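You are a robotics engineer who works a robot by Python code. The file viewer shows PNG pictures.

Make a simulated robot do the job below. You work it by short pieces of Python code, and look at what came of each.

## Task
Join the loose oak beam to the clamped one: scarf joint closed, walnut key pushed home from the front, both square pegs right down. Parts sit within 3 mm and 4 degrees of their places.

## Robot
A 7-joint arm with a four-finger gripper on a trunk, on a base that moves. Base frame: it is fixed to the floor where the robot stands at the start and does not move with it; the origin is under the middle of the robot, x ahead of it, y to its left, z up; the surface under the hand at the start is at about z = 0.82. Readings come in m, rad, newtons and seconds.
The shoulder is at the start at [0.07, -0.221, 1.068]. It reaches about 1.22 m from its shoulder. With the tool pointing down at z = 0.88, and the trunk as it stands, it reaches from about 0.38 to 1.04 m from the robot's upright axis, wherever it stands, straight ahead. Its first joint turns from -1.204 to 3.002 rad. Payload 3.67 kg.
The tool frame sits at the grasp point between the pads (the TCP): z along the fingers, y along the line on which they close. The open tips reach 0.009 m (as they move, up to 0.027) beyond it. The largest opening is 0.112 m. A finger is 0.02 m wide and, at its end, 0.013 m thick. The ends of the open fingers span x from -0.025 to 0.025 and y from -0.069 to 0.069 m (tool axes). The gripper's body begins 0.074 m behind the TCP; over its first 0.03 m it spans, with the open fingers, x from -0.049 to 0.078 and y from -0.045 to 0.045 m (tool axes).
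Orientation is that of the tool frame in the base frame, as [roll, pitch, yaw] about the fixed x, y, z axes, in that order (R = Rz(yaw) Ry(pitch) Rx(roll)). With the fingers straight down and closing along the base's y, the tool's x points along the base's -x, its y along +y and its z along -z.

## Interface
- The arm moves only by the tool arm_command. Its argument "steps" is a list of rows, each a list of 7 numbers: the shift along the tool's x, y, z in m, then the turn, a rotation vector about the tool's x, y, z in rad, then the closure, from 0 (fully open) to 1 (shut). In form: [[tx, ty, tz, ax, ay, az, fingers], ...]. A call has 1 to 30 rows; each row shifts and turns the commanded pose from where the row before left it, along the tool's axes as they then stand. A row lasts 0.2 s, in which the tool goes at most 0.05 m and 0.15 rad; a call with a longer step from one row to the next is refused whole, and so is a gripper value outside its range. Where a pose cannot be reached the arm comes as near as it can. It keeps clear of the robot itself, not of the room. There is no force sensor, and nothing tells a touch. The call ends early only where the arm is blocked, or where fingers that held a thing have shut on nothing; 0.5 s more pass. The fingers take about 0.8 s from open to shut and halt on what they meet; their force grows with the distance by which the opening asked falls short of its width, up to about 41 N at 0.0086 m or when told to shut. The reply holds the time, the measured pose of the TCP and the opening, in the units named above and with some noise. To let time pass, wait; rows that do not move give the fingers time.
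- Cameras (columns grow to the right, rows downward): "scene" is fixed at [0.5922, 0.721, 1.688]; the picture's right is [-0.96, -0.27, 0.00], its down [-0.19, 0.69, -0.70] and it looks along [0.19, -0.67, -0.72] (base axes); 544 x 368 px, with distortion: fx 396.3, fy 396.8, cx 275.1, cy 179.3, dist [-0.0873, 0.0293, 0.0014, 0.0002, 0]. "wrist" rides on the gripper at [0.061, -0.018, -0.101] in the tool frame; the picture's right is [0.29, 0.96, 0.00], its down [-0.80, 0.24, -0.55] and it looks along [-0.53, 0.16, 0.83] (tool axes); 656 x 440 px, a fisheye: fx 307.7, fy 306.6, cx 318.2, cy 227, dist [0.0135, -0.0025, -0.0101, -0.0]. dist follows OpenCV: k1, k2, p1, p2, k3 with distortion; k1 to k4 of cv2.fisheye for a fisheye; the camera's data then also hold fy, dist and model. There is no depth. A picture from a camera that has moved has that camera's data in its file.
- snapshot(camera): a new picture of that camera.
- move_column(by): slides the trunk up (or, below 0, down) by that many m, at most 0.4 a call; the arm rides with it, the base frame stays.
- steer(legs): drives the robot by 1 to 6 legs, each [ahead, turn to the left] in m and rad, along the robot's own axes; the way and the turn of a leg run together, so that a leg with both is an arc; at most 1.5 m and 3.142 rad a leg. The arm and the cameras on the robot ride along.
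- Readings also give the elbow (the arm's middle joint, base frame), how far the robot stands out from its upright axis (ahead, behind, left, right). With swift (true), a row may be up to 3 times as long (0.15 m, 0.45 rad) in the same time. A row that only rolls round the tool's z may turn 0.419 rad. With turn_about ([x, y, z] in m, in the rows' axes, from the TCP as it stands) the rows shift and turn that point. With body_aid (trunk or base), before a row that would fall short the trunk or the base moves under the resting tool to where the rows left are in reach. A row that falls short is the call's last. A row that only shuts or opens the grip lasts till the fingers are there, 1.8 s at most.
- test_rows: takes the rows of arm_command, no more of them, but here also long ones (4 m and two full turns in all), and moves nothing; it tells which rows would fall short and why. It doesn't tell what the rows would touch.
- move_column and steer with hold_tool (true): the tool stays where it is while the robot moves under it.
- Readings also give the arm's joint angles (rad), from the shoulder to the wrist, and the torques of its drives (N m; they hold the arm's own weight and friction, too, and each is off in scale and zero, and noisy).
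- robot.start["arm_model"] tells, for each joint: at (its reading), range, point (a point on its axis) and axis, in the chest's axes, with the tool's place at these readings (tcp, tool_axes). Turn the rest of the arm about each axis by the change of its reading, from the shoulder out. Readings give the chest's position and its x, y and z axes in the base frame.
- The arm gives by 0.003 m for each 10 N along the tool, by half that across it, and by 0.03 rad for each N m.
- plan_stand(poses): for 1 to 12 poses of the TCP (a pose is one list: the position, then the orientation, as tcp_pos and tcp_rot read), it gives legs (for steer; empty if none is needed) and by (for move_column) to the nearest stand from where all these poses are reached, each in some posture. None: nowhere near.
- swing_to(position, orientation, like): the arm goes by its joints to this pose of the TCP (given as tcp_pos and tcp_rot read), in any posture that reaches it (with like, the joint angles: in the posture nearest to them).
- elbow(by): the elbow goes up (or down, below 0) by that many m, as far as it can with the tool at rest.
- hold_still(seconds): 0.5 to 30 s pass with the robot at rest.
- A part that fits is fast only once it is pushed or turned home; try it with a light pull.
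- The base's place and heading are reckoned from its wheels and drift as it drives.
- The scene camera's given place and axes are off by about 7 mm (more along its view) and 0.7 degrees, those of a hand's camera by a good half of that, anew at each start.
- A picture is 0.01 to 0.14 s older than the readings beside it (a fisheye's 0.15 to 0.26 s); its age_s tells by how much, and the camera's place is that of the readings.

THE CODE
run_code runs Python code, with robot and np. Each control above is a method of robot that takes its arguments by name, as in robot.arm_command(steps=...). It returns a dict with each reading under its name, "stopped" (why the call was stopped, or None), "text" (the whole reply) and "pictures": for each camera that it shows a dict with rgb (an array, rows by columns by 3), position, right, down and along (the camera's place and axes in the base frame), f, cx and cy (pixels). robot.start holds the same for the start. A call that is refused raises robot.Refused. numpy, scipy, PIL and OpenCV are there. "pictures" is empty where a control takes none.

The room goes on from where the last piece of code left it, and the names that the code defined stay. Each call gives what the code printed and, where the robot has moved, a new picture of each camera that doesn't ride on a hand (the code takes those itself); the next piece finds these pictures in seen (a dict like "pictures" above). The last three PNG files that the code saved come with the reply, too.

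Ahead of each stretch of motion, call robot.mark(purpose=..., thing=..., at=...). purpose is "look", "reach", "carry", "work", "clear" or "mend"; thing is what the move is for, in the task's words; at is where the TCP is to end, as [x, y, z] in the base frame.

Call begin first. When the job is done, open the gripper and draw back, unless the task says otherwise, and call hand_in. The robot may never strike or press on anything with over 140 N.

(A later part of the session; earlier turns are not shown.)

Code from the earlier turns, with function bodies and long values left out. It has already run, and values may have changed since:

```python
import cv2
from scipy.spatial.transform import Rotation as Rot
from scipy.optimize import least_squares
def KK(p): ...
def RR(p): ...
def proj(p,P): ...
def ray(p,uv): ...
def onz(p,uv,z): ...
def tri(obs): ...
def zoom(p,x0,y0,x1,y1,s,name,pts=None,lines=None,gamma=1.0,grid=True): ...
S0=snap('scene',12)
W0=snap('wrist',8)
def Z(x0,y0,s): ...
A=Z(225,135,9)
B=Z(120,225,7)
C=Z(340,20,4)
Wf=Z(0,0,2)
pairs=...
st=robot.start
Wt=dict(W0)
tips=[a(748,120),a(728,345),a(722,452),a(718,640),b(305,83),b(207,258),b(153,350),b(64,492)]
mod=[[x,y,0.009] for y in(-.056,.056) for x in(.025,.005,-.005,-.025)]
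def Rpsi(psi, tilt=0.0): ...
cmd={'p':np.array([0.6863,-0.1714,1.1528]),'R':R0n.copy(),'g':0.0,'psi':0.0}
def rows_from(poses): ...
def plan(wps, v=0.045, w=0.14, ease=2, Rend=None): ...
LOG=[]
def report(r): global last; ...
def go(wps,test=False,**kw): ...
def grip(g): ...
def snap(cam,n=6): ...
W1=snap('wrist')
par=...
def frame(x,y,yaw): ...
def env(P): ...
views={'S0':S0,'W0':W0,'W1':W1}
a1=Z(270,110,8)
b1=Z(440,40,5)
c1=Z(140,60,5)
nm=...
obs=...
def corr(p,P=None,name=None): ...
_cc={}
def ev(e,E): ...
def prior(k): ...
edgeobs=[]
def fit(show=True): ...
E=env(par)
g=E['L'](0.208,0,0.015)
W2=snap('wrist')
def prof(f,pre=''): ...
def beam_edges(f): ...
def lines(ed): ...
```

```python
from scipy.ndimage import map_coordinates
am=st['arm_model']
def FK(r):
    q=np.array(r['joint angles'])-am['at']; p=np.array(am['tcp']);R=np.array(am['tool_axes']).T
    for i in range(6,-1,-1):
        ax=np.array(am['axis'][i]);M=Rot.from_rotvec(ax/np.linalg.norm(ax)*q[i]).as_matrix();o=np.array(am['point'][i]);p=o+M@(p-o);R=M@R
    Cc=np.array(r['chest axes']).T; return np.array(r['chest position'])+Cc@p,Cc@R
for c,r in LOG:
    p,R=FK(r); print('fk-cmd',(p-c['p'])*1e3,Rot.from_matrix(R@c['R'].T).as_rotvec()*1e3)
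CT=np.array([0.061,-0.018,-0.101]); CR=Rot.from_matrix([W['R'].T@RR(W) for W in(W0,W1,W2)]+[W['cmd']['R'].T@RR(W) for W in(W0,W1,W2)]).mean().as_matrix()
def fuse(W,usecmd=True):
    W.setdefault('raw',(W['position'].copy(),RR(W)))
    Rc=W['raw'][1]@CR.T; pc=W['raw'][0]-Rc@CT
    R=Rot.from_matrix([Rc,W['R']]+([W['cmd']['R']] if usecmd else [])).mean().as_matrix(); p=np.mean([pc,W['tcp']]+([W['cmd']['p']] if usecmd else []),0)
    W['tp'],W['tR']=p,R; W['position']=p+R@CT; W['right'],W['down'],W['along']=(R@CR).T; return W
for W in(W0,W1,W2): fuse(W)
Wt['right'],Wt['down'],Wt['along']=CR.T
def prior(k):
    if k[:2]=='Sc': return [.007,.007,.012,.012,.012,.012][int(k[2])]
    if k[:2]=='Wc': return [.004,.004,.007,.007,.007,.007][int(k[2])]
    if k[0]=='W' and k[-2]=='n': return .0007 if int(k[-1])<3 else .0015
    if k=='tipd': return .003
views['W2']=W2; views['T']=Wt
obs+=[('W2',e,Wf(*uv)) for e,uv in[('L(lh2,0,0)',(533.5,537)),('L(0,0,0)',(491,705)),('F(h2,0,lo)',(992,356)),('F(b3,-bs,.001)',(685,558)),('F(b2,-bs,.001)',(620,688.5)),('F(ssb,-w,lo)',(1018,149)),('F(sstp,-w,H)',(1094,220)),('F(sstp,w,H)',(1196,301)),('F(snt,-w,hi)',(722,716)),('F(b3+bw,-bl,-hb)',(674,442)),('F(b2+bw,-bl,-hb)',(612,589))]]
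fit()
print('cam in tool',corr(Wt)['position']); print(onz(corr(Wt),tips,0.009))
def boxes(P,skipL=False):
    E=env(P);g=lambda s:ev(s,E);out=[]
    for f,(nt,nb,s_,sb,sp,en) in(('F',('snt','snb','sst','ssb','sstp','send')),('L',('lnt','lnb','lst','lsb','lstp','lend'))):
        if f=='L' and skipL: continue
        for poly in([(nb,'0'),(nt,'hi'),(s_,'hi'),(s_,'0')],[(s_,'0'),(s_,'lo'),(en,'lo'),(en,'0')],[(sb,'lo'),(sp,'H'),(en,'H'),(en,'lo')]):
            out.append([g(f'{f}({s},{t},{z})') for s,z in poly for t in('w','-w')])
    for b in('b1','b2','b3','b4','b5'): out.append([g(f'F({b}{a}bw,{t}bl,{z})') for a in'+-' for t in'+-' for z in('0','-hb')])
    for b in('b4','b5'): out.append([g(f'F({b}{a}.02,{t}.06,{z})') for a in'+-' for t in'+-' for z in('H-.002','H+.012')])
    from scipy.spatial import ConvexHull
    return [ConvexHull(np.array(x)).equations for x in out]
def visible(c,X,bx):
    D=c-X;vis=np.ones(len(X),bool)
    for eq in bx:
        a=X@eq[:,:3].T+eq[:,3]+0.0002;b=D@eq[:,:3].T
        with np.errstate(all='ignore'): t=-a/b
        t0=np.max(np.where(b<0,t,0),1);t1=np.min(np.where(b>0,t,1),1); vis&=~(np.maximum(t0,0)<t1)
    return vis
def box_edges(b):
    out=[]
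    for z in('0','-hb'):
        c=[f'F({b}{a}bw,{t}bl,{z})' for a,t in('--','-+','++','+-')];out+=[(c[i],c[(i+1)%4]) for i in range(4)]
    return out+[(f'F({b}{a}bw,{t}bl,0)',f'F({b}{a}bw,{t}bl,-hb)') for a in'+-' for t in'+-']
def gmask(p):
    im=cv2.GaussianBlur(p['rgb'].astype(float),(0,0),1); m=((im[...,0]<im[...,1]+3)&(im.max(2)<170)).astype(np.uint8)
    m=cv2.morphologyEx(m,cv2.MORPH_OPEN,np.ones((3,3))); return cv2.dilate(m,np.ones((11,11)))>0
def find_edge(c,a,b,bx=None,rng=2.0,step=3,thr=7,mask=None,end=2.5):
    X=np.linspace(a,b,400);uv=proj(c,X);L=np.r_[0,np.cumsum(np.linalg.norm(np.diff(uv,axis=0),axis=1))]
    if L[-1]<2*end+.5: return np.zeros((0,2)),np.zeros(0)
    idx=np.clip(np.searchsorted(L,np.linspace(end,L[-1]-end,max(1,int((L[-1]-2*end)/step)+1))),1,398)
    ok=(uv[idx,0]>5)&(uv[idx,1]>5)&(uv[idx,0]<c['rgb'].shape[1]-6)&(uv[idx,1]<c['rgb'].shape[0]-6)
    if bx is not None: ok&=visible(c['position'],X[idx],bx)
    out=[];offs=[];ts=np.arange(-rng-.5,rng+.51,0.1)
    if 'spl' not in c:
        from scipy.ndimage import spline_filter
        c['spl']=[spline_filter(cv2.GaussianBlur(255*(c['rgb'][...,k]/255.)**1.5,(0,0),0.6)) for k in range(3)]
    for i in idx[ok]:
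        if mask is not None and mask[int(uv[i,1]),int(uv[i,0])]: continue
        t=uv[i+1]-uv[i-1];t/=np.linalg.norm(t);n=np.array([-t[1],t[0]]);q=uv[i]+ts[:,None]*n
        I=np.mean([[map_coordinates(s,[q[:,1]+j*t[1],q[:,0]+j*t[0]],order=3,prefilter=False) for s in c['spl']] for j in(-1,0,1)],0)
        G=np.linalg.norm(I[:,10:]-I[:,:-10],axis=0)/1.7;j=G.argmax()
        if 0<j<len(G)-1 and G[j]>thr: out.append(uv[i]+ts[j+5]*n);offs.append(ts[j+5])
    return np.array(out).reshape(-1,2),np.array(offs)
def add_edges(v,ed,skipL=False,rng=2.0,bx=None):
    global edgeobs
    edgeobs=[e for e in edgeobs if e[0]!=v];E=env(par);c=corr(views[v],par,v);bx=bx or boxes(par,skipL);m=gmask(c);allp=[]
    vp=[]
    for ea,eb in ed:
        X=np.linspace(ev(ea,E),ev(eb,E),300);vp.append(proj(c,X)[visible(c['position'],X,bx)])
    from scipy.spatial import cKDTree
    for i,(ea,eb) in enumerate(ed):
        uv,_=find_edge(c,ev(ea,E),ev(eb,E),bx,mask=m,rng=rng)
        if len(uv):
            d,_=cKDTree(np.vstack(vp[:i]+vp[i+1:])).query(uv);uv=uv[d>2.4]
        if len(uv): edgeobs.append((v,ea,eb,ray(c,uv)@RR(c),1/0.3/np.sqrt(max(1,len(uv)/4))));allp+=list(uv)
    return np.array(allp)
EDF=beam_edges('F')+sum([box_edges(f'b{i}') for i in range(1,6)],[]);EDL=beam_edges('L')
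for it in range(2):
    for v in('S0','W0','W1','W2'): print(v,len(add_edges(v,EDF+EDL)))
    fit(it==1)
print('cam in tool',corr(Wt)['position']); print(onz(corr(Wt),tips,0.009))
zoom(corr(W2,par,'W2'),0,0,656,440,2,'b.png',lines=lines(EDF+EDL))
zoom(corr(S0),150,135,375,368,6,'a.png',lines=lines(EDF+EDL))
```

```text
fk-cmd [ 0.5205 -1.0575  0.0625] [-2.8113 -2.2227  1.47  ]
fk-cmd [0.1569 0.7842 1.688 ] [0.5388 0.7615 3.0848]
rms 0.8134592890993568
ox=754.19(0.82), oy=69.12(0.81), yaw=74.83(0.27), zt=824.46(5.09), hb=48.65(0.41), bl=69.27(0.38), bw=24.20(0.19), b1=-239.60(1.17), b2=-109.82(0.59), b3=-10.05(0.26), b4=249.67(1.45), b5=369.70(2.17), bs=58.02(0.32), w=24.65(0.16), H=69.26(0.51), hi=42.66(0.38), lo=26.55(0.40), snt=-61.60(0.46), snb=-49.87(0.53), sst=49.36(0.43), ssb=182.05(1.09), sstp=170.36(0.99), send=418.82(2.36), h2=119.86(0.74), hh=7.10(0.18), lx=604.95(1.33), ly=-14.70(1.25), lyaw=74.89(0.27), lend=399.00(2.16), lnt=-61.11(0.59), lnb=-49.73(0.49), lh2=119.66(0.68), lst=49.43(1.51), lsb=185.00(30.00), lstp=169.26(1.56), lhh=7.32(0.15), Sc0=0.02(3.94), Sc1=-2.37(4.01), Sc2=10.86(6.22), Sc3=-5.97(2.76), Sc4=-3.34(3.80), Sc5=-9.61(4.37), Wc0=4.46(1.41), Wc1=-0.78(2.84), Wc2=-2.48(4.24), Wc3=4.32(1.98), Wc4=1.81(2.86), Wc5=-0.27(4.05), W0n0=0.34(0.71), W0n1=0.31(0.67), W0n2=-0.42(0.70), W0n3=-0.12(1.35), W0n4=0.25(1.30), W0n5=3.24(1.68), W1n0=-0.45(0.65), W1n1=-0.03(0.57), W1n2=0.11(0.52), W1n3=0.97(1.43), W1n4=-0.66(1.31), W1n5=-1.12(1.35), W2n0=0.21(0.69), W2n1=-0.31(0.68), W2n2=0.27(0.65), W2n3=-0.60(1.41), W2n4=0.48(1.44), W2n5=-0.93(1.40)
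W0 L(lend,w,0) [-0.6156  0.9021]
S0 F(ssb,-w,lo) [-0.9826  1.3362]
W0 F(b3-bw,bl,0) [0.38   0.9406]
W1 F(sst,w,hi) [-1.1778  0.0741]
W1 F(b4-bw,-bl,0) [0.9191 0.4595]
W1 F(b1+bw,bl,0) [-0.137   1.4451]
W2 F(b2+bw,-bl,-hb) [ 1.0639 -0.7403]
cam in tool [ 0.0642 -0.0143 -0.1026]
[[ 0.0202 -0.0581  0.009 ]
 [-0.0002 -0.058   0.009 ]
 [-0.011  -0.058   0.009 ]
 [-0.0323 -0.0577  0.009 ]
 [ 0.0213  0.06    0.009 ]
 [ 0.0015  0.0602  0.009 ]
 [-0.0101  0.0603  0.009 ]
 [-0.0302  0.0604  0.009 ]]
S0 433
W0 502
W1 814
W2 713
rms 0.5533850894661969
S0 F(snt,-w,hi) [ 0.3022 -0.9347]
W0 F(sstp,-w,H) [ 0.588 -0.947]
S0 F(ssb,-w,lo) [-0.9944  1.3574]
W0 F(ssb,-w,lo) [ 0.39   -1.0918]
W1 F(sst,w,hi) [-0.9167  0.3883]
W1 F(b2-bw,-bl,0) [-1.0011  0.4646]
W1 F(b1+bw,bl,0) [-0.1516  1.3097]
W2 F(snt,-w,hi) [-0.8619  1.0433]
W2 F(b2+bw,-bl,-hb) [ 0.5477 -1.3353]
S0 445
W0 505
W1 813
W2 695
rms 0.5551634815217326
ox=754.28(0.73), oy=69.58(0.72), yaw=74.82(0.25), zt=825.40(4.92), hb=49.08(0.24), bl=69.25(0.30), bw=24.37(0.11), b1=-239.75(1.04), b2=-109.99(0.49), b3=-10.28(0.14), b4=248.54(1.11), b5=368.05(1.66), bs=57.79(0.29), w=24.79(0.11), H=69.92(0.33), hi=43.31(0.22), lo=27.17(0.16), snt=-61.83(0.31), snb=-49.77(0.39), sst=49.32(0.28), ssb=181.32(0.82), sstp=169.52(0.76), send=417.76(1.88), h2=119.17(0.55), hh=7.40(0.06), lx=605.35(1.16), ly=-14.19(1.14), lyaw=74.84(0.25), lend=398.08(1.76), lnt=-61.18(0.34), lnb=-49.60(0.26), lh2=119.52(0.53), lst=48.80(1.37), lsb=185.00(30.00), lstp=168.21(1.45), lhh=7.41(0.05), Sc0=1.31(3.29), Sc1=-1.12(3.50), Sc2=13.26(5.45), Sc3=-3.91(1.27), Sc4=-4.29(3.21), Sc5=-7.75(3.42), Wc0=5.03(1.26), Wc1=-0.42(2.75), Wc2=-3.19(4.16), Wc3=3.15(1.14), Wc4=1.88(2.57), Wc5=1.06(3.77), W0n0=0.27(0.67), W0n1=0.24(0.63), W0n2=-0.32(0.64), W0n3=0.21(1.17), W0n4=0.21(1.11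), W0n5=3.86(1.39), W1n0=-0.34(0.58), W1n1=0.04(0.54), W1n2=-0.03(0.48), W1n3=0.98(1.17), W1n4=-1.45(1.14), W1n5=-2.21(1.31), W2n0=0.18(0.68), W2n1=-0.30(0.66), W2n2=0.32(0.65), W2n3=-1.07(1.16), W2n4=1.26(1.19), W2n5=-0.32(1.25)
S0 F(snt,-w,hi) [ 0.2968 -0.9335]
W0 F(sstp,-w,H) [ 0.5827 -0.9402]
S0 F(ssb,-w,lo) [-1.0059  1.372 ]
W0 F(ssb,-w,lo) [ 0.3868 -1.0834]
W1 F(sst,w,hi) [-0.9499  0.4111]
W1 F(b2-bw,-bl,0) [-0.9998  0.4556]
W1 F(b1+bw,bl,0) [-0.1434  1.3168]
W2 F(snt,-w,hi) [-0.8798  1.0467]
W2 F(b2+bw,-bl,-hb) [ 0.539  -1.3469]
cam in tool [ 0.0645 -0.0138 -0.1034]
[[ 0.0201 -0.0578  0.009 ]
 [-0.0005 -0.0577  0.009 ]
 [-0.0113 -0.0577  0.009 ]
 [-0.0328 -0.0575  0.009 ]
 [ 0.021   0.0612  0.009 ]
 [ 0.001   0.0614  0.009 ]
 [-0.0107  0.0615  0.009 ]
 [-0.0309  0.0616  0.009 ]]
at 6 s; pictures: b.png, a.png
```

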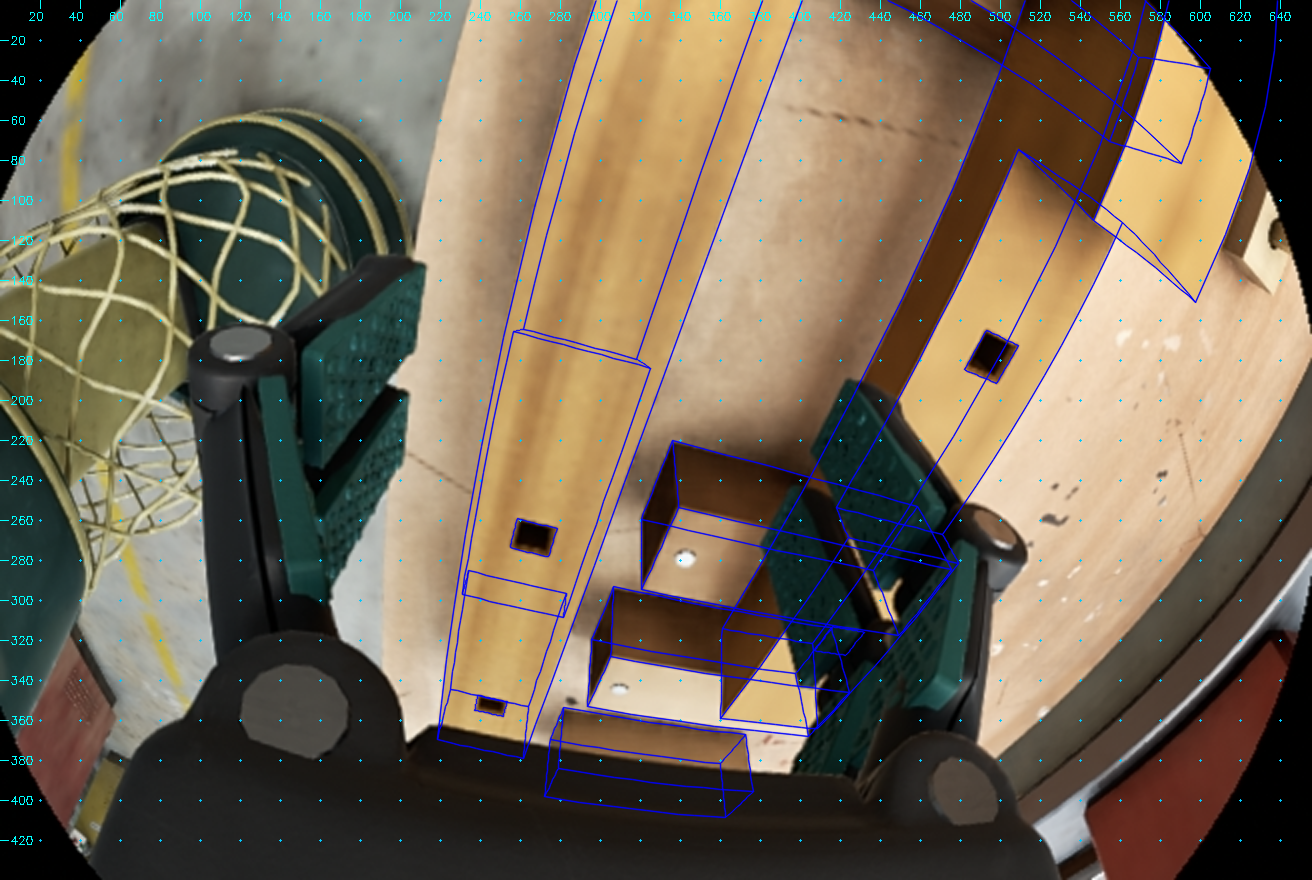

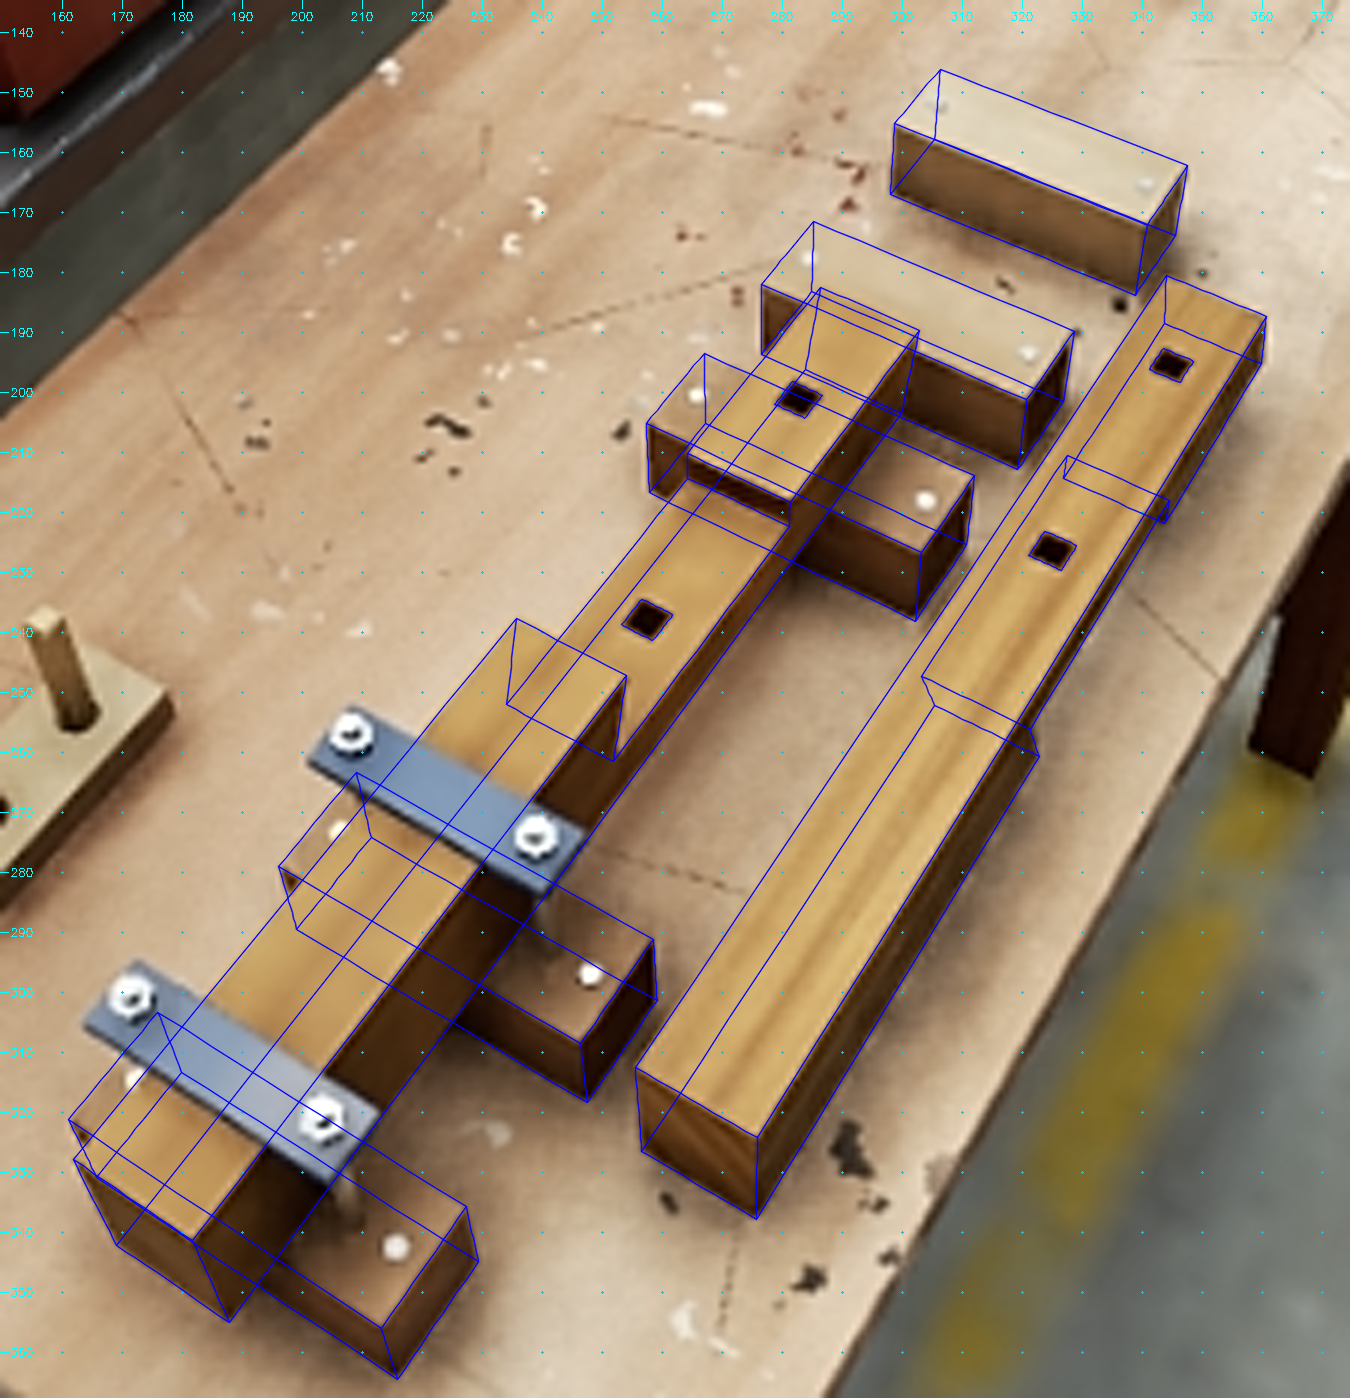

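```python
NOM=dict(w=.025,H=.07,hi=.043,lo=.027,h2=.12,lh2=.12,hb=.05,lend=.4,send=.42,b1=-.24,b4=.25,tipz=.008,tipx=.0248,tipi=.005,tipy=.056)
NSD={k:.0003 for k in NOM}; NSD.update(tipz=.0012,lend=.001,send=.001,b1=.001,b4=.001)
par.update(tipz=.008,tipx=.025,tipi=.005,tipy=.056)
obs+=[('T',f'({x},{y},tipz)',uv) for (x,y),uv in zip([(x,y) for y in('-tipy','tipy') for x in('tipx','tipi','-tipi','-tipx')],tips)]
def fit(show=True,free=None):
    for v in views:
        if v[0]=='W':
            for i in range(6): par.setdefault(f'{v}n{i}',0.)
    ks=free or list(par); x0=np.array([par[k] for k in ks])
    def res(x):
        P=dict(par);P.update(zip(ks,x));E=env(P);out=[]
        cs={v:corr(views[v],P,v) for v in views}
        for v in views:
            o=[q for q in obs if q[0]==v]
            if o: out.append(((proj(cs[v],[ev(q[1],E) for q in o])-np.array([q[2] for q in o]))/(1. if v=='T' else .5)).ravel())
        Rs={v:RR(cs[v]) for v in cs}; memo={}
        for v,ea,eb,d,wt in edgeobs:
            for e in(ea,eb):
                if e not in memo: memo[e]=ev(e,E)
        if edgeobs:
            Cp=np.array([cs[e[0]]['position'] for e in edgeobs]);N=np.cross(np.array([memo[e[1]] for e in edgeobs])-Cp,np.array([memo[e[2]] for e in edgeobs])-Cp);N/=np.linalg.norm(N,axis=1)[:,None]
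            for nn,(v,ea,eb,d,wt) in zip(N,edgeobs): out.append(d@(Rs[v].T@nn)*cs[v]['f']*wt)
        out.append([(P[k]-NOM[k])/NSD[k] if k in NOM else P[k]/prior(k) if prior(k) else (P[k]-x0[i])/(20 if 'yaw' in k else 0.03) for i,k in enumerate(ks)])
        return np.concatenate(out)
    s=least_squares(res,x0,loss='soft_l1',f_scale=1.5,x_scale=[1 if 'yaw' in k else .01 for k in ks],max_nfev=30)
    par.update(zip(ks,s.x)); sd=np.sqrt(np.diag(np.linalg.inv(s.jac.T@s.jac)))
    if show: print('rms',np.sqrt(np.mean(s.fun**2)),', '.join(f'{k}={par[k]*(1 if "yaw" in k else 1e3):.2f}({d*(1 if "yaw" in k else 1e3):.2f})' for k,d in zip(ks,sd) if show is True or any(k.startswith(q) for q in show)))
fit()
print('cam in tool',corr(Wt)['position'])
E=env(par); g=E['L'](0.208,0,0.015); print(g)
```

```text
rms 0.5267564573863609 ox=753.80(0.53), oy=69.50(0.53), yaw=74.57(0.14), zt=818.66(1.43), hb=49.38(0.12), bl=69.57(0.09), bw=24.48(0.05), b1=-240.78(0.34), b2=-110.43(0.20), b3=-10.27(0.14), b4=249.78(0.30), b5=369.87(0.46), bs=58.06(0.18), w=24.92(0.04), H=70.23(0.14), hi=43.45(0.12), lo=27.25(0.11), snt=-62.09(0.18), snb=-49.92(0.37), sst=49.61(0.18), ssb=182.26(0.26), sstp=170.36(0.22), send=419.84(0.50), h2=119.79(0.17), hh=7.44(0.05), lx=603.82(0.56), ly=-13.93(0.56), lyaw=74.59(0.14), lend=399.99(0.46), lnt=-61.46(0.25), lnb=-49.81(0.17), lh2=120.05(0.16), lst=49.07(1.69), lsb=185.00(30.00), lstp=169.01(1.54), lhh=7.44(0.04), Sc0=-0.80(2.14), Sc1=3.07(1.65), Sc2=12.89(1.59), Sc3=-3.82(1.29), Sc4=-1.62(2.09), Sc5=-4.26(2.10), Wc0=4.78(0.31), Wc1=-4.69(0.70), Wc2=0.27(1.19), Wc3=2.93(1.10), Wc4=-0.42(1.69), Wc5=5.57(2.00), W0n0=0.47(0.58), W0n1=-0.04(0.58), W0n2=-1.00(0.64), W0n3=0.44(1.16), W0n4=0.36(1.08), W0n5=3.16(1.42), W1n0=0.03(0.46), W1n1=0.23(0.48), W1n2=0.02(0.51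), W1n3=0.59(1.11), W1n4=-1.19(1.11), W1n5=-2.87(1.35), W2n0=0.34(0.58), W2n1=-0.16(0.51), W2n2=0.86(0.53), W2n3=-0.92(1.11), W2n4=1.44(1.18), W2n5=-0.94(1.32), tipz=7.66(1.20), tipx=24.69(0.22), tipi=5.16(0.21), tipy=56.06(0.27)
cam in tool [ 0.066  -0.0145 -0.0982]
[0.6591 0.1866 0.8739]
at 6 s; pictures: none, as the robot has not moved
```

```python
robot.mark(purpose='reach',thing='loose oak beam',at=g.tolist())
psi=par['lyaw']-180
r=go([[g[0],g[1],0.925,psi,0.3],[*g,psi,0.35]],v=0.03)
W3=fuse(snap('wrist'))
r=grip(1.0)
W4=fuse(snap('wrist')); S4=snap('scene')
zoom(corr(W3),0,0,656,440,2,'a.png',lines=lines(EDF+EDL))
zoom(corr(W4),0,0,656,440,2,'b.png',lines=lines(EDF+EDL))
zoom(corr(S4),220,150,375,340,6,'c.png')
```

```text
t 8.0 stopped None tcp [0.6593 0.1861 0.8727] err mm [ 0.2 -0.5 -1.2] rot err mrad [2.2 4.2 5.2] gap 0.0721
 q [2.431, -0.262, 0.592, 1.695, -0.297, -0.745, 2.67] tau [44.45, 15.62, 3.95, -12.95, 0.66, 0.09, -0.02] chest [0.0006, 0.0001, 1.0678]
t 9.1 stopped None tcp [0.6588 0.1864 0.8729] err mm [-0.3 -0.2 -1. ] rot err mrad [2.2 4.2 3.2] gap 0.0498
 q [2.431, -0.262, 0.592, 1.695, -0.295, -0.745, 2.67] tau [42.72, 17.1, 2.91, -12.74, 0.72, 0.26, -0.27] chest [0.0005, 0.0002, 1.0678]
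at 9 s; pictures: scene, a.png, b.png, c.png
```

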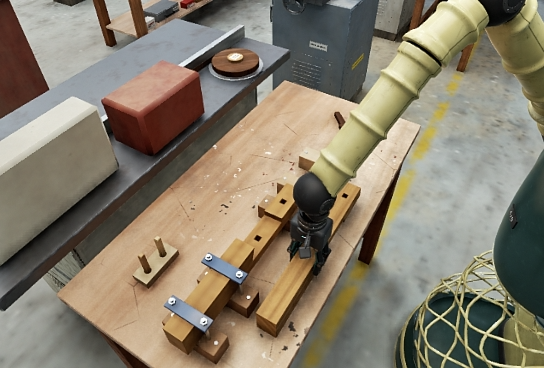

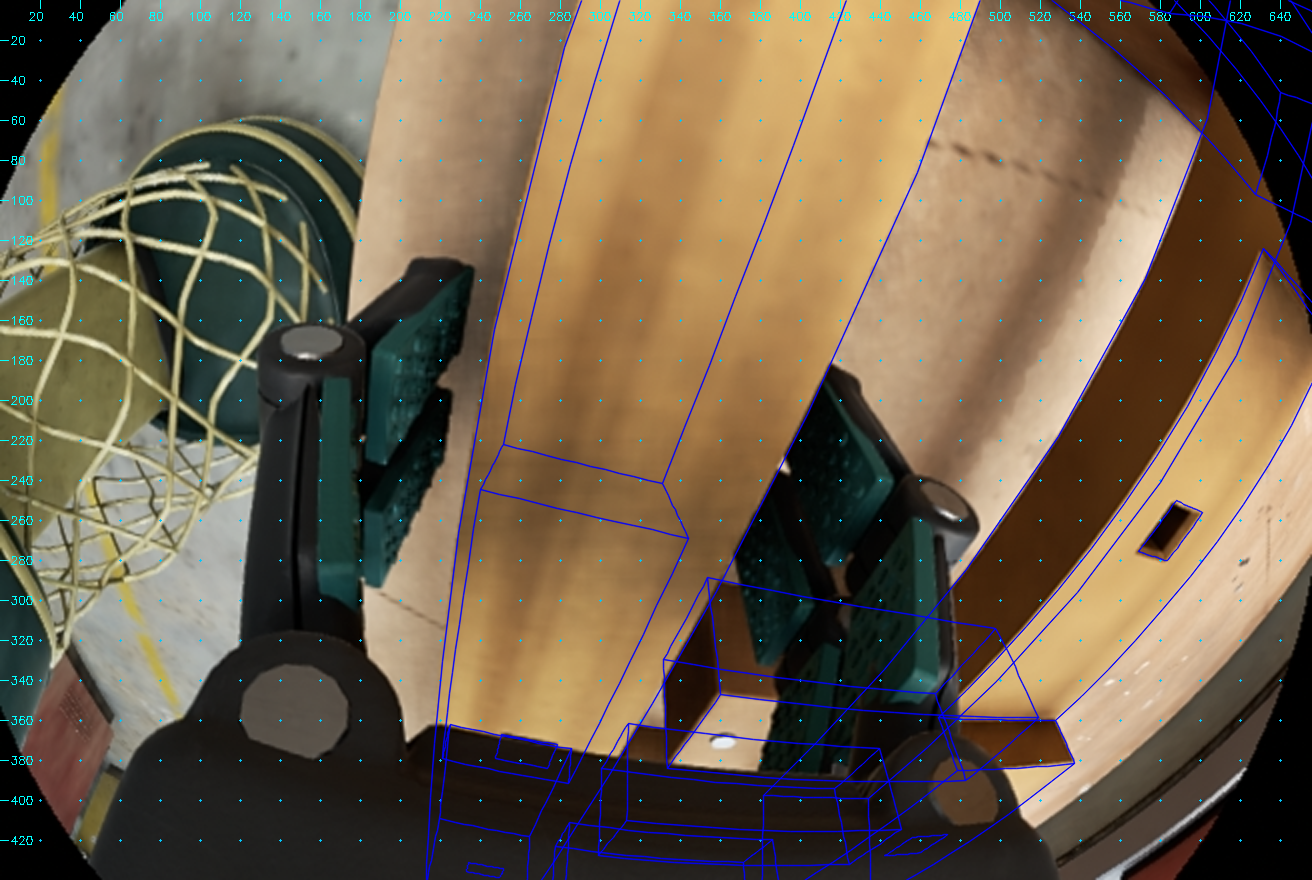

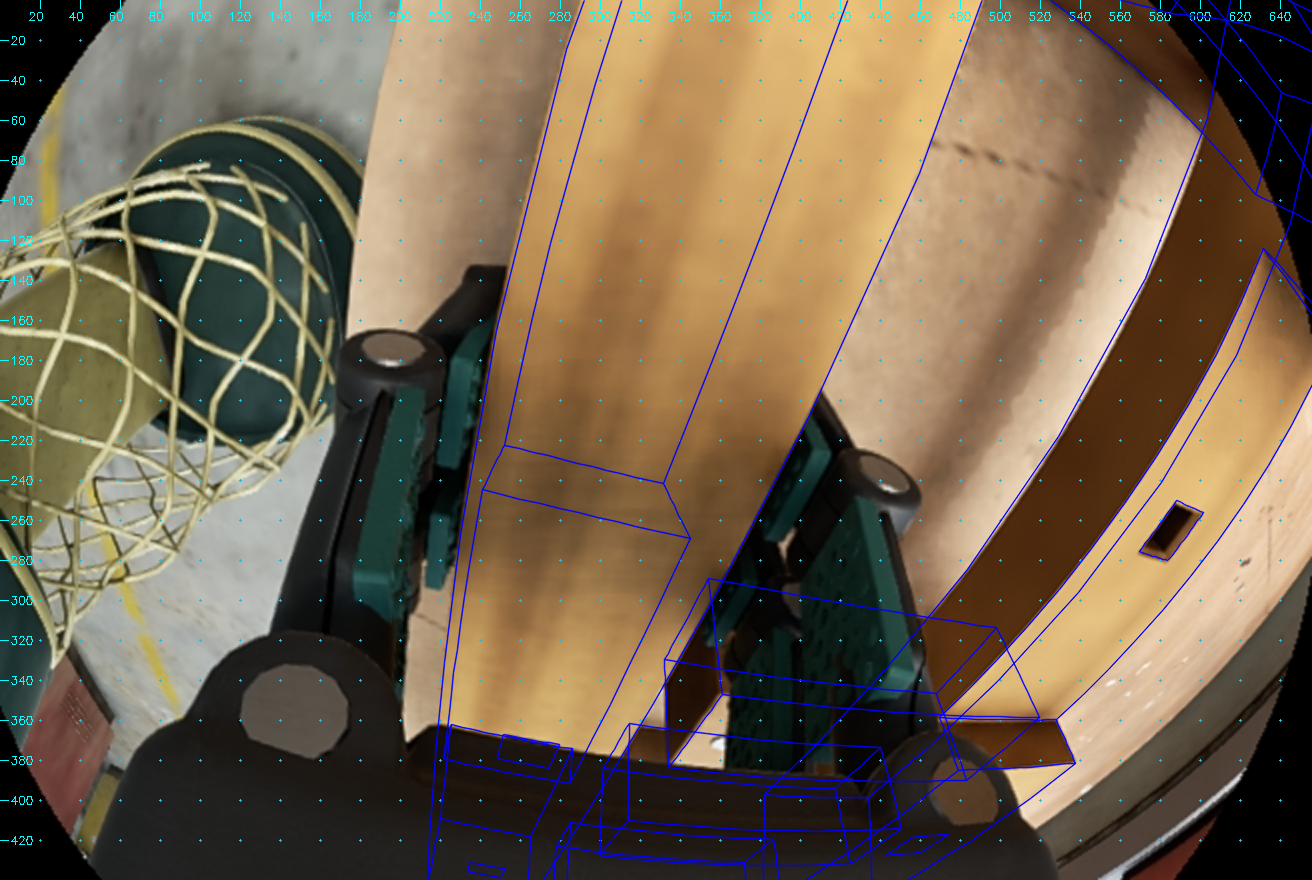

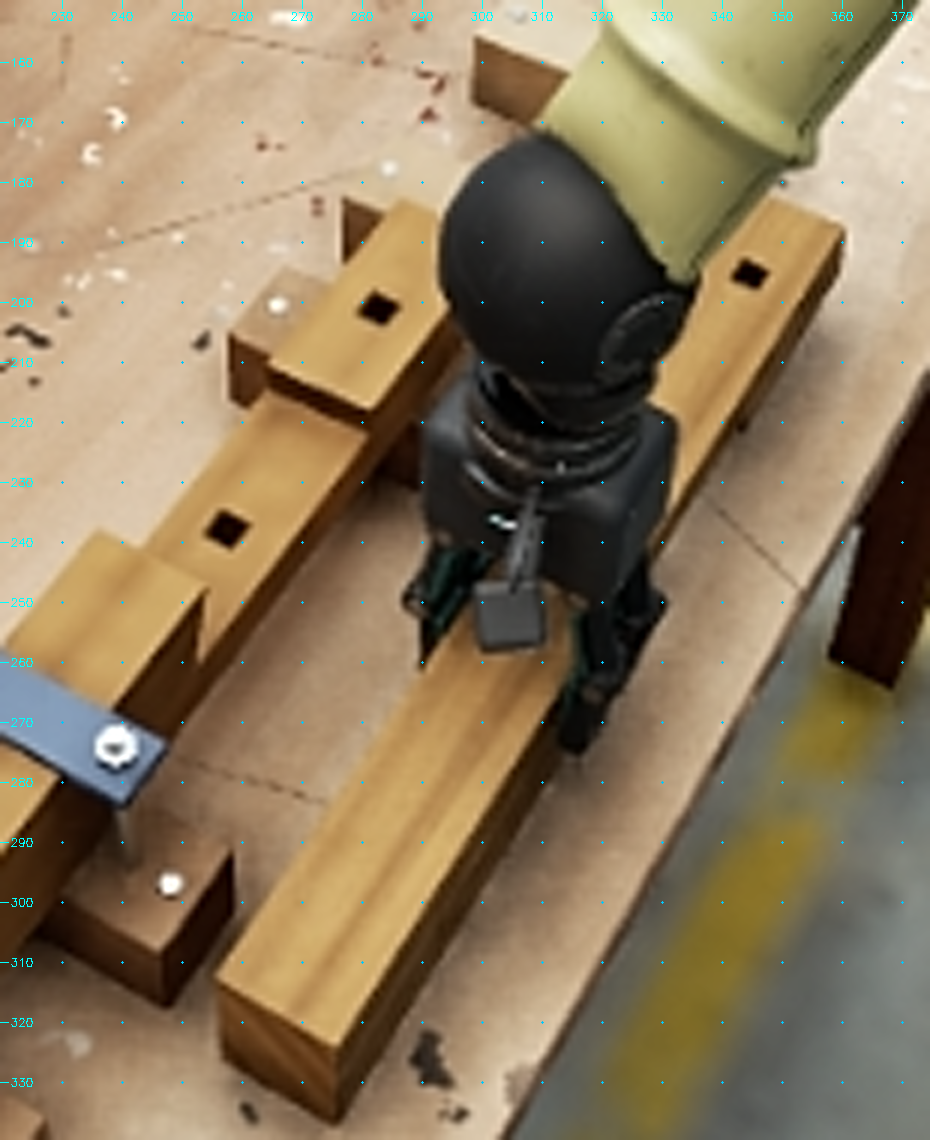

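```python
views['W3']=W3
for i in range(6): par.setdefault(f'W3n{i}',0.)
print(len(add_edges('W3',EDF+EDL,rng=2.5))); fit(['o','yaw','zt','lx','ly','Wc'])
E=env(par);F=E['F']; zg=g[2]
hov=F(-0.110,0,0); hov[2]=zg+0.05+0.058
fin=F(-0.088,0,0); fin[2]=zg+0.05
wps=[[g[0],g[1],0.94,psi,1],[g[0]+.002,g[1]-.015,1.02,psi+10,1],[0.69,0.08,1.04,psi+90,1],[hov[0]-.002,hov[1]+.004,1.02,par['yaw']-8,1],[*hov,par['yaw'],1]]
go(wps,test=True,w=0.148,ease=1)
print(len(plan(wps,w=0.148,ease=2)[0]))
```

```text
528
rms 0.5393265244452979 ox=753.77(0.44), oy=69.37(0.47), yaw=74.57(0.13), zt=818.50(1.40), lx=603.71(0.51), ly=-14.11(0.52), lyaw=74.59(0.13), Wc0=4.86(0.30), Wc1=-4.69(0.70), Wc2=0.12(1.19), Wc3=3.04(0.96), Wc4=-0.94(1.59), Wc5=5.05(1.91)
25 every row is in reach
26
at 9 s; pictures: scene
```

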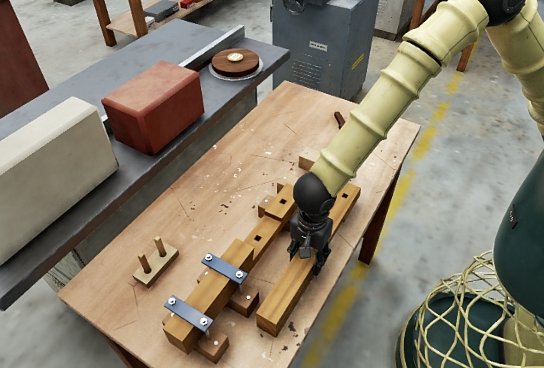

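```python
robot.mark(purpose='carry',thing='loose oak beam',at=fin.tolist())
r=go(wps,w=0.14,v=0.04,ease=2)
W5=fuse(snap('wrist')); S5=snap('scene',10)
# free pose of the loose beam, in the fixture's frame
par.update(ms=-0.022,mt=0.,mz=0.058,mrs=0.,mrt=0.,mrz=0.)
def env(P):
    e=dict(P)
    o,u,n=frame(P['ox'],P['oy'],P['yaw']); o2,u2,n2=frame(P['lx'],P['ly'],P['lyaw']); ez=np.array([0,0,1.])
    Fn=e['F']=lambda s,t,z:o+u*s+n*t+ez*(P['zt']+P['hb']+z)
    e['L']=lambda s,t,z:o2+u2*s+n2*t+ez*(P['zt']+P['H']-z)
    Rm=Rot.from_rotvec(u*P['mrs']+n*P['mrt']+ez*P['mrz']).as_matrix(); c=Fn(-.088+P['ms'],P['mt'],P['H']+P['mz'])
    e['M']=lambda s,t,z:c+Rm@(u*(.208-s)-n*t-ez*z)
    return e
EDM=[(a.replace('L(','M('),b.replace('L(','M(')) for a,b in EDL]
par['lsb']=.182;par['lstp']=.170;par['lst']=.0497
zoom(corr(W5),0,0,656,440,2,'a.png',lines=lines(EDF+EDM))
zoom(corr(S5),215,110,365,280,8,'b.png',lines=lines(EDM))
zoom(corr(S5),215,110,365,280,8,'c.png',gamma=.7)
```

```text
t: 10.8
tcp_pos: [0.6637, 0.1623, 1.0252]
tcp_rot: [-3.141, -0.001, 1.596]
finger_gap: 0.0
joint angles: [2.552, -0.093, 0.709, 1.663, -0.368, -0.991, 2.405]
joint torques: [41.31, 13.41, 4.67, -14.17, 0.51, 0.1, -0.14]
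elbow: [0.3816, -0.1495, 1.48]
joints allow a turn about the tool's z of: [0.698, -5.934]
trunk travel left (down, up): [-0.515, 0.325]
robot x, y, heading: [-0.0009, 0.0009, -0.003]
stands out: [0.73, 0.28, 0.3, 0.3]
chest position: [-0.0007, -0.0002, 1.0665]
chest axes: [[1.0, 0.0001, 0.0002], [-0.0001, 1.0, -0.0004], [-0.0002, 0.0004, 1.0]]
stopped in row 6: the held thing left the tool; the commanded pose is now the measured one
t 10.8 stopped stopped in row 6: the held thing left the tool; the commanded pose is now the measured one tcp [0.6637 0.1623 1.0252] err mm [-60.8 199.   43.3] rot err mrad [   -0.7     1.5 -2847. ] gap 0.0
 q [2.552, -0.093, 0.709, 1.663, -0.368, -0.991, 2.405] tau [41.31, 13.41, 4.67, -14.17, 0.51, 0.1, -0.14] chest [-0.0007, -0.0002, 1.0665]
at 11 s; pictures: scene, a.png, b.png, c.png
```

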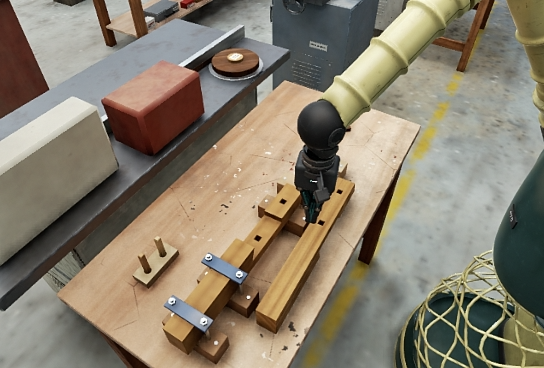

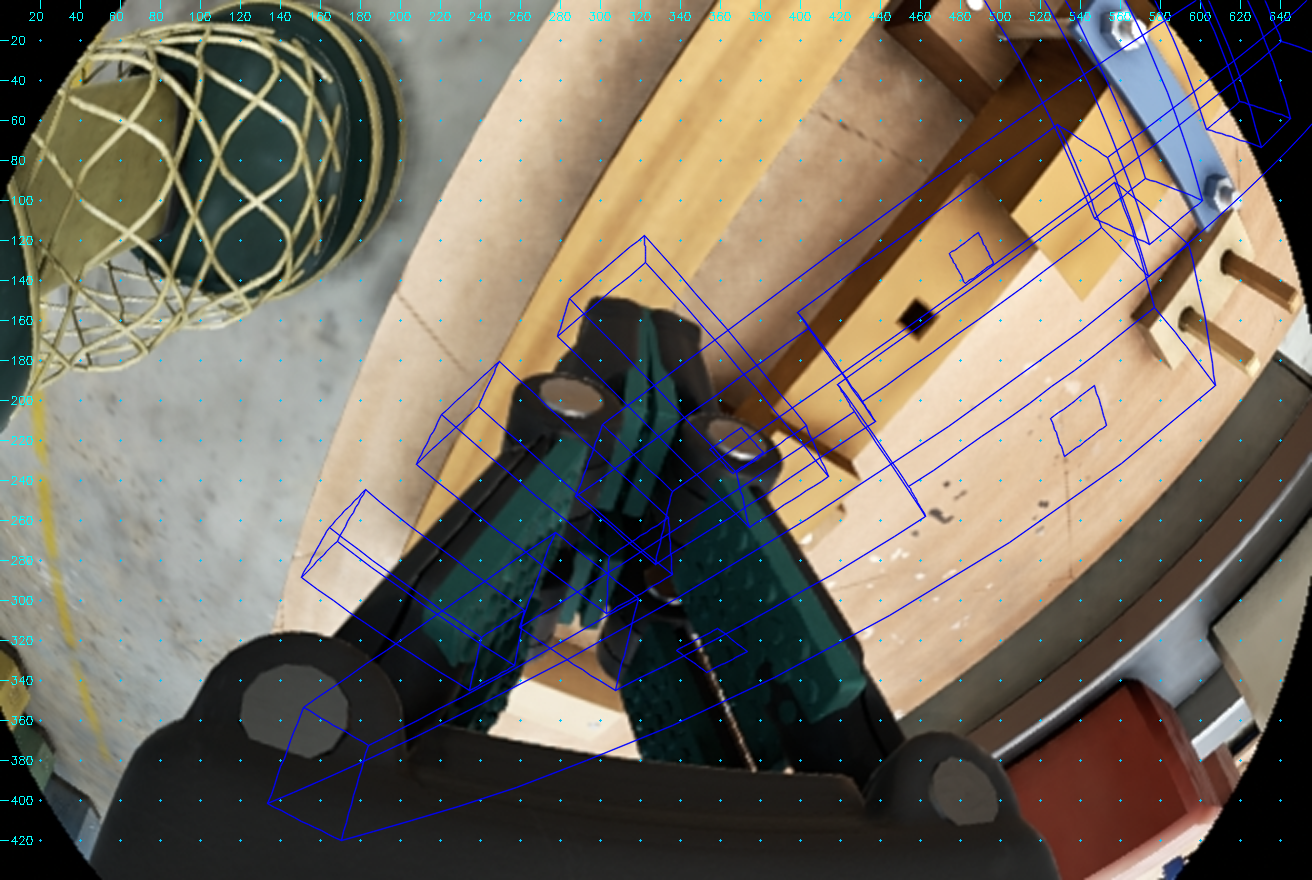

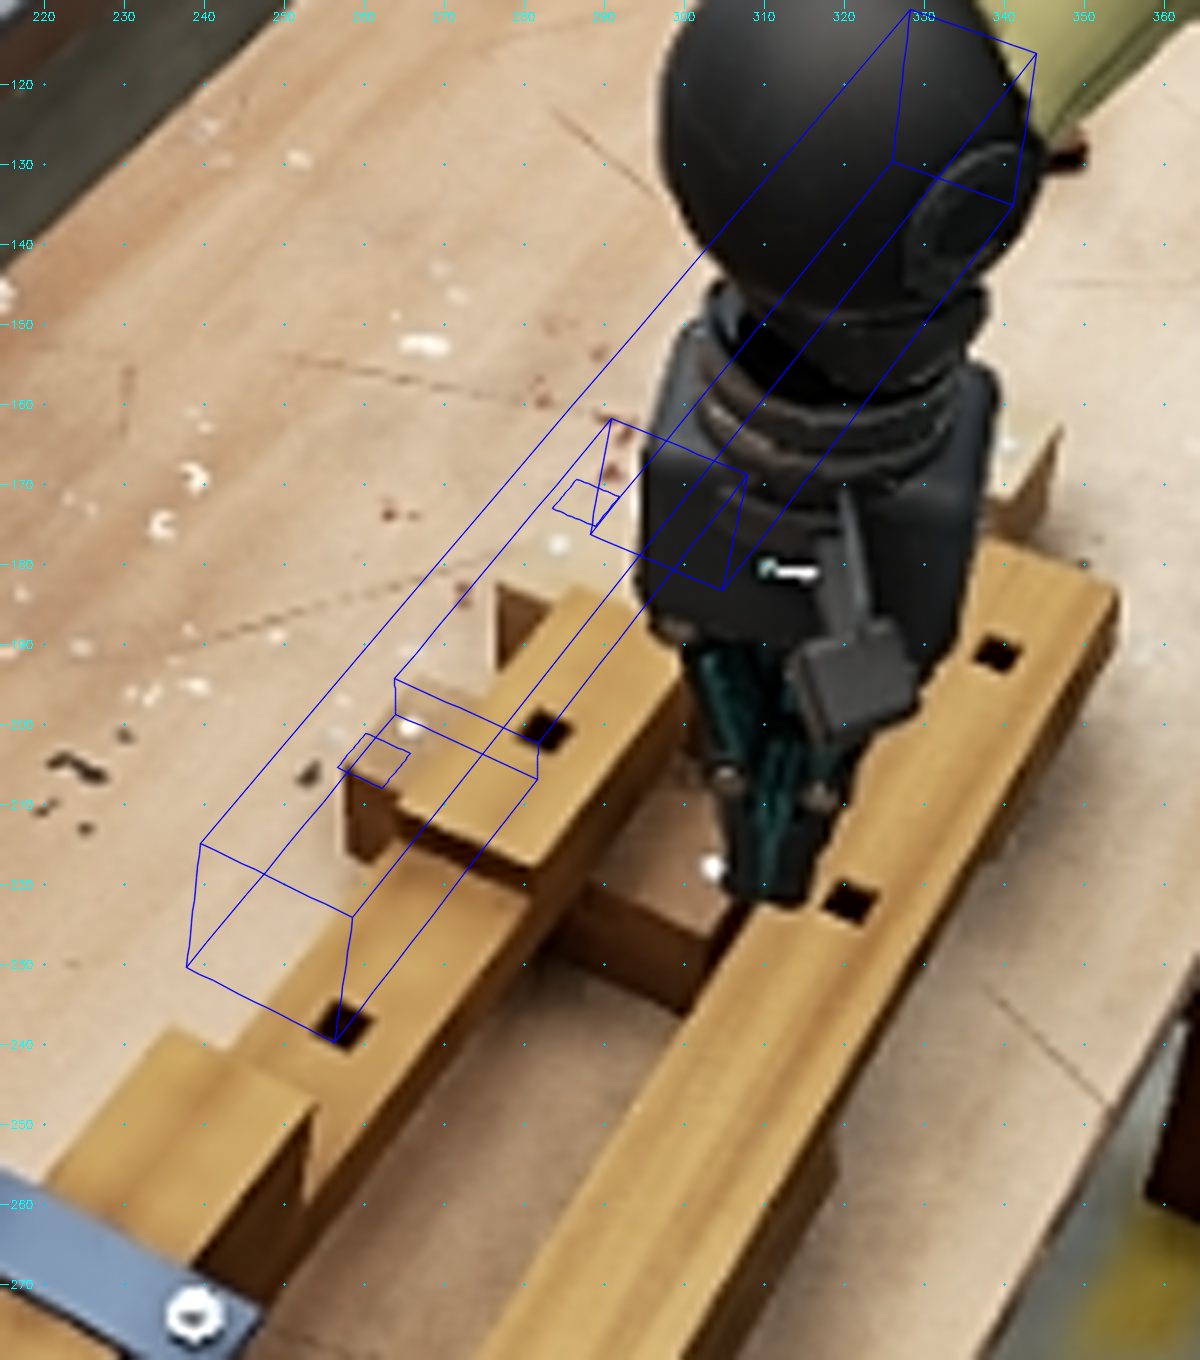

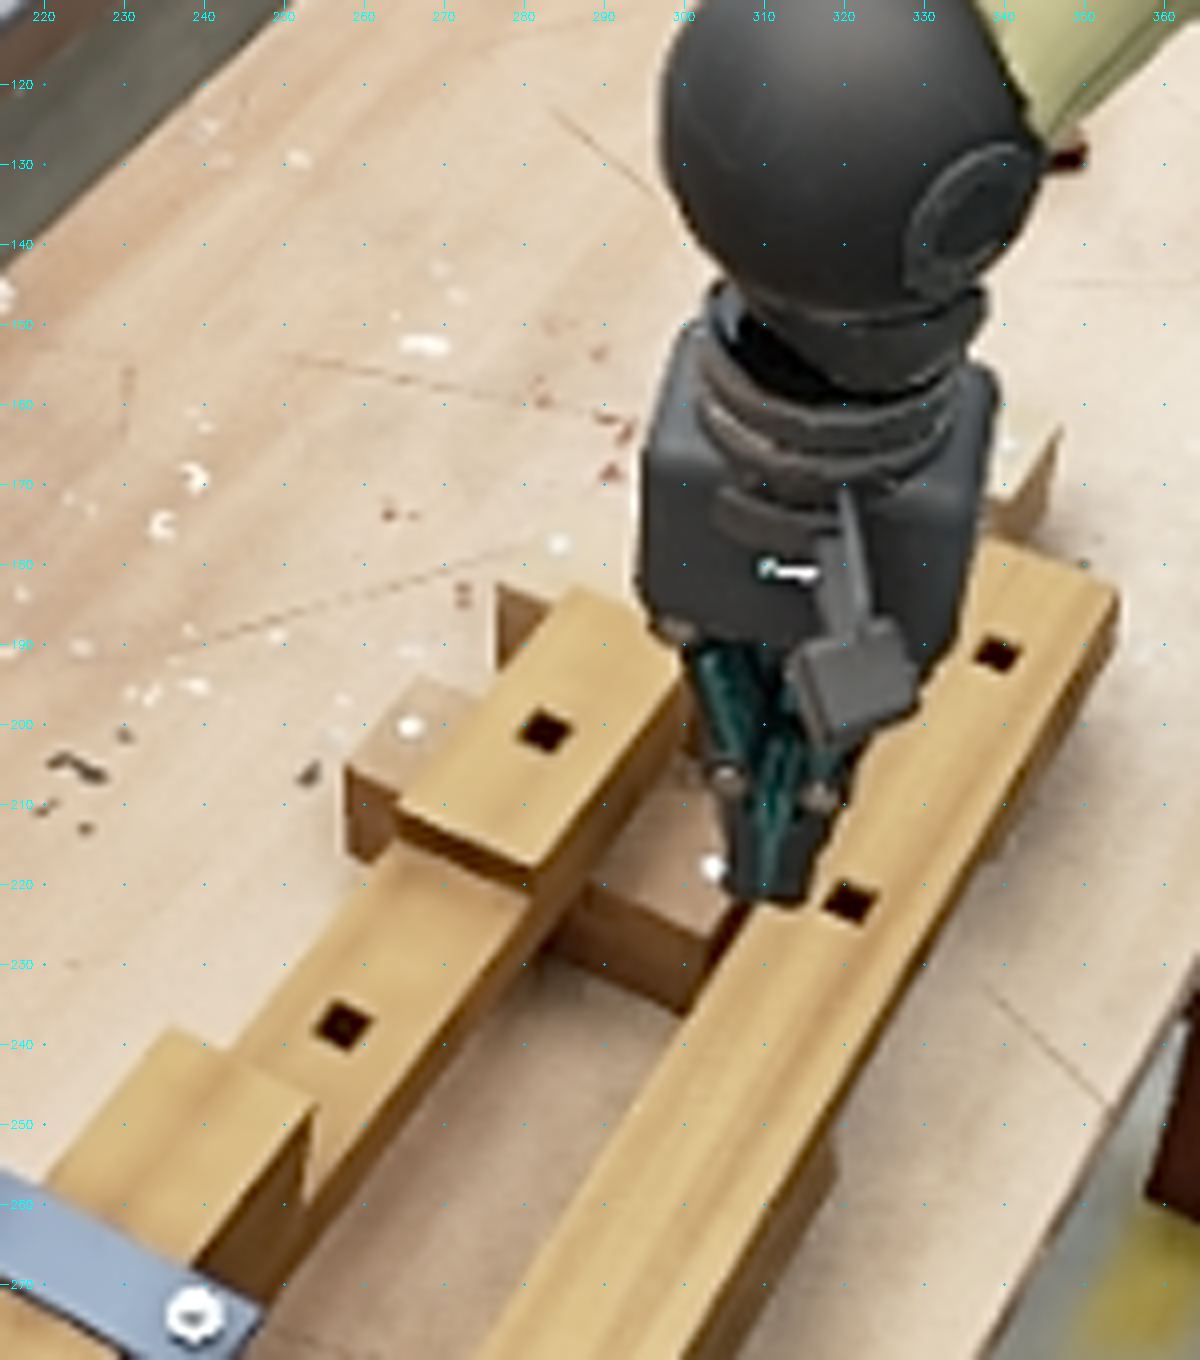

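```python
def sync(r):
    p,R=np.array(r['tcp_pos']),Rot.from_euler('xyz',r['tcp_rot']).as_matrix()
    cmd.update(p=p,R=R,psi=float(np.degrees(np.arctan2(-R[1,0],-R[0,0]))))
cmd.update(LOG[-2][0]); print(np.array(rows_from(plan(wps,w=0.14,v=0.04,ease=2)[0]))[:8]); print(set(x[6] for x in rows_from(plan(wps,w=0.14,v=0.04,ease=2)[0])))
sync(last); cmd['g']=1.0; W5['cmd']=dict(cmd); fuse(W5,False)
print(LOG[-2][1]['text'])
zoom(corr(W4),150,110,480,370,4,'a.png',gamma=.5)
zoom(corr(W5),0,0,656,440,2,'b.png',lines=lines(EDF+EDL),gamma=.7)
zoom(corr(S4),275,225,345,290,16,'c.png',gamma=.5,lines=lines(EDL))
```

```text
[[ 0.      0.     -0.0158  0.      0.      0.      1.    ]
 [ 0.      0.     -0.0316  0.      0.      0.      1.    ]
 [-0.0012  0.0005 -0.0395  0.      0.     -0.0145  1.    ]
 [-0.006   0.0024 -0.039   0.      0.     -0.0734  1.    ]
 [-0.0103  0.0036 -0.0222  0.      0.     -0.1325  1.    ]
 [-0.0098  0.0027 -0.0049  0.      0.     -0.1385  1.    ]
 [-0.0094  0.0018 -0.0036  0.      0.     -0.1385  1.    ]
 [-0.0092  0.0007 -0.0027  0.      0.     -0.1385  1.    ]]
{1.0}
t: 9.1
tcp_pos: [0.6588, 0.1864, 0.8729]
tcp_rot: [-3.137, -0.001, 1.305]
finger_gap: 0.0498
joint angles: [2.431, -0.262, 0.592, 1.695, -0.295, -0.745, 2.67]
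joint torques: [42.72, 17.1, 2.91, -12.74, 0.72, 0.26, -0.27]
elbow: [0.4182, -0.0691, 1.425]
joints allow a turn about the tool's z of: [0.0, -6.283]
trunk travel left (down, up): [-0.516, 0.324]
robot x, y, heading: [-0.0009, 0.0009, -0.003]
stands out: [0.73, 0.28, 0.3, 0.304]
chest position: [0.0005, 0.0002, 1.0678]
chest axes: [[1.0, 0.0, -0.0001], [0.0, 1.0, 0.0], [0.0001, 0.0, 1.0]]
at 11 s; pictures: a.png, b.png, c.png
```

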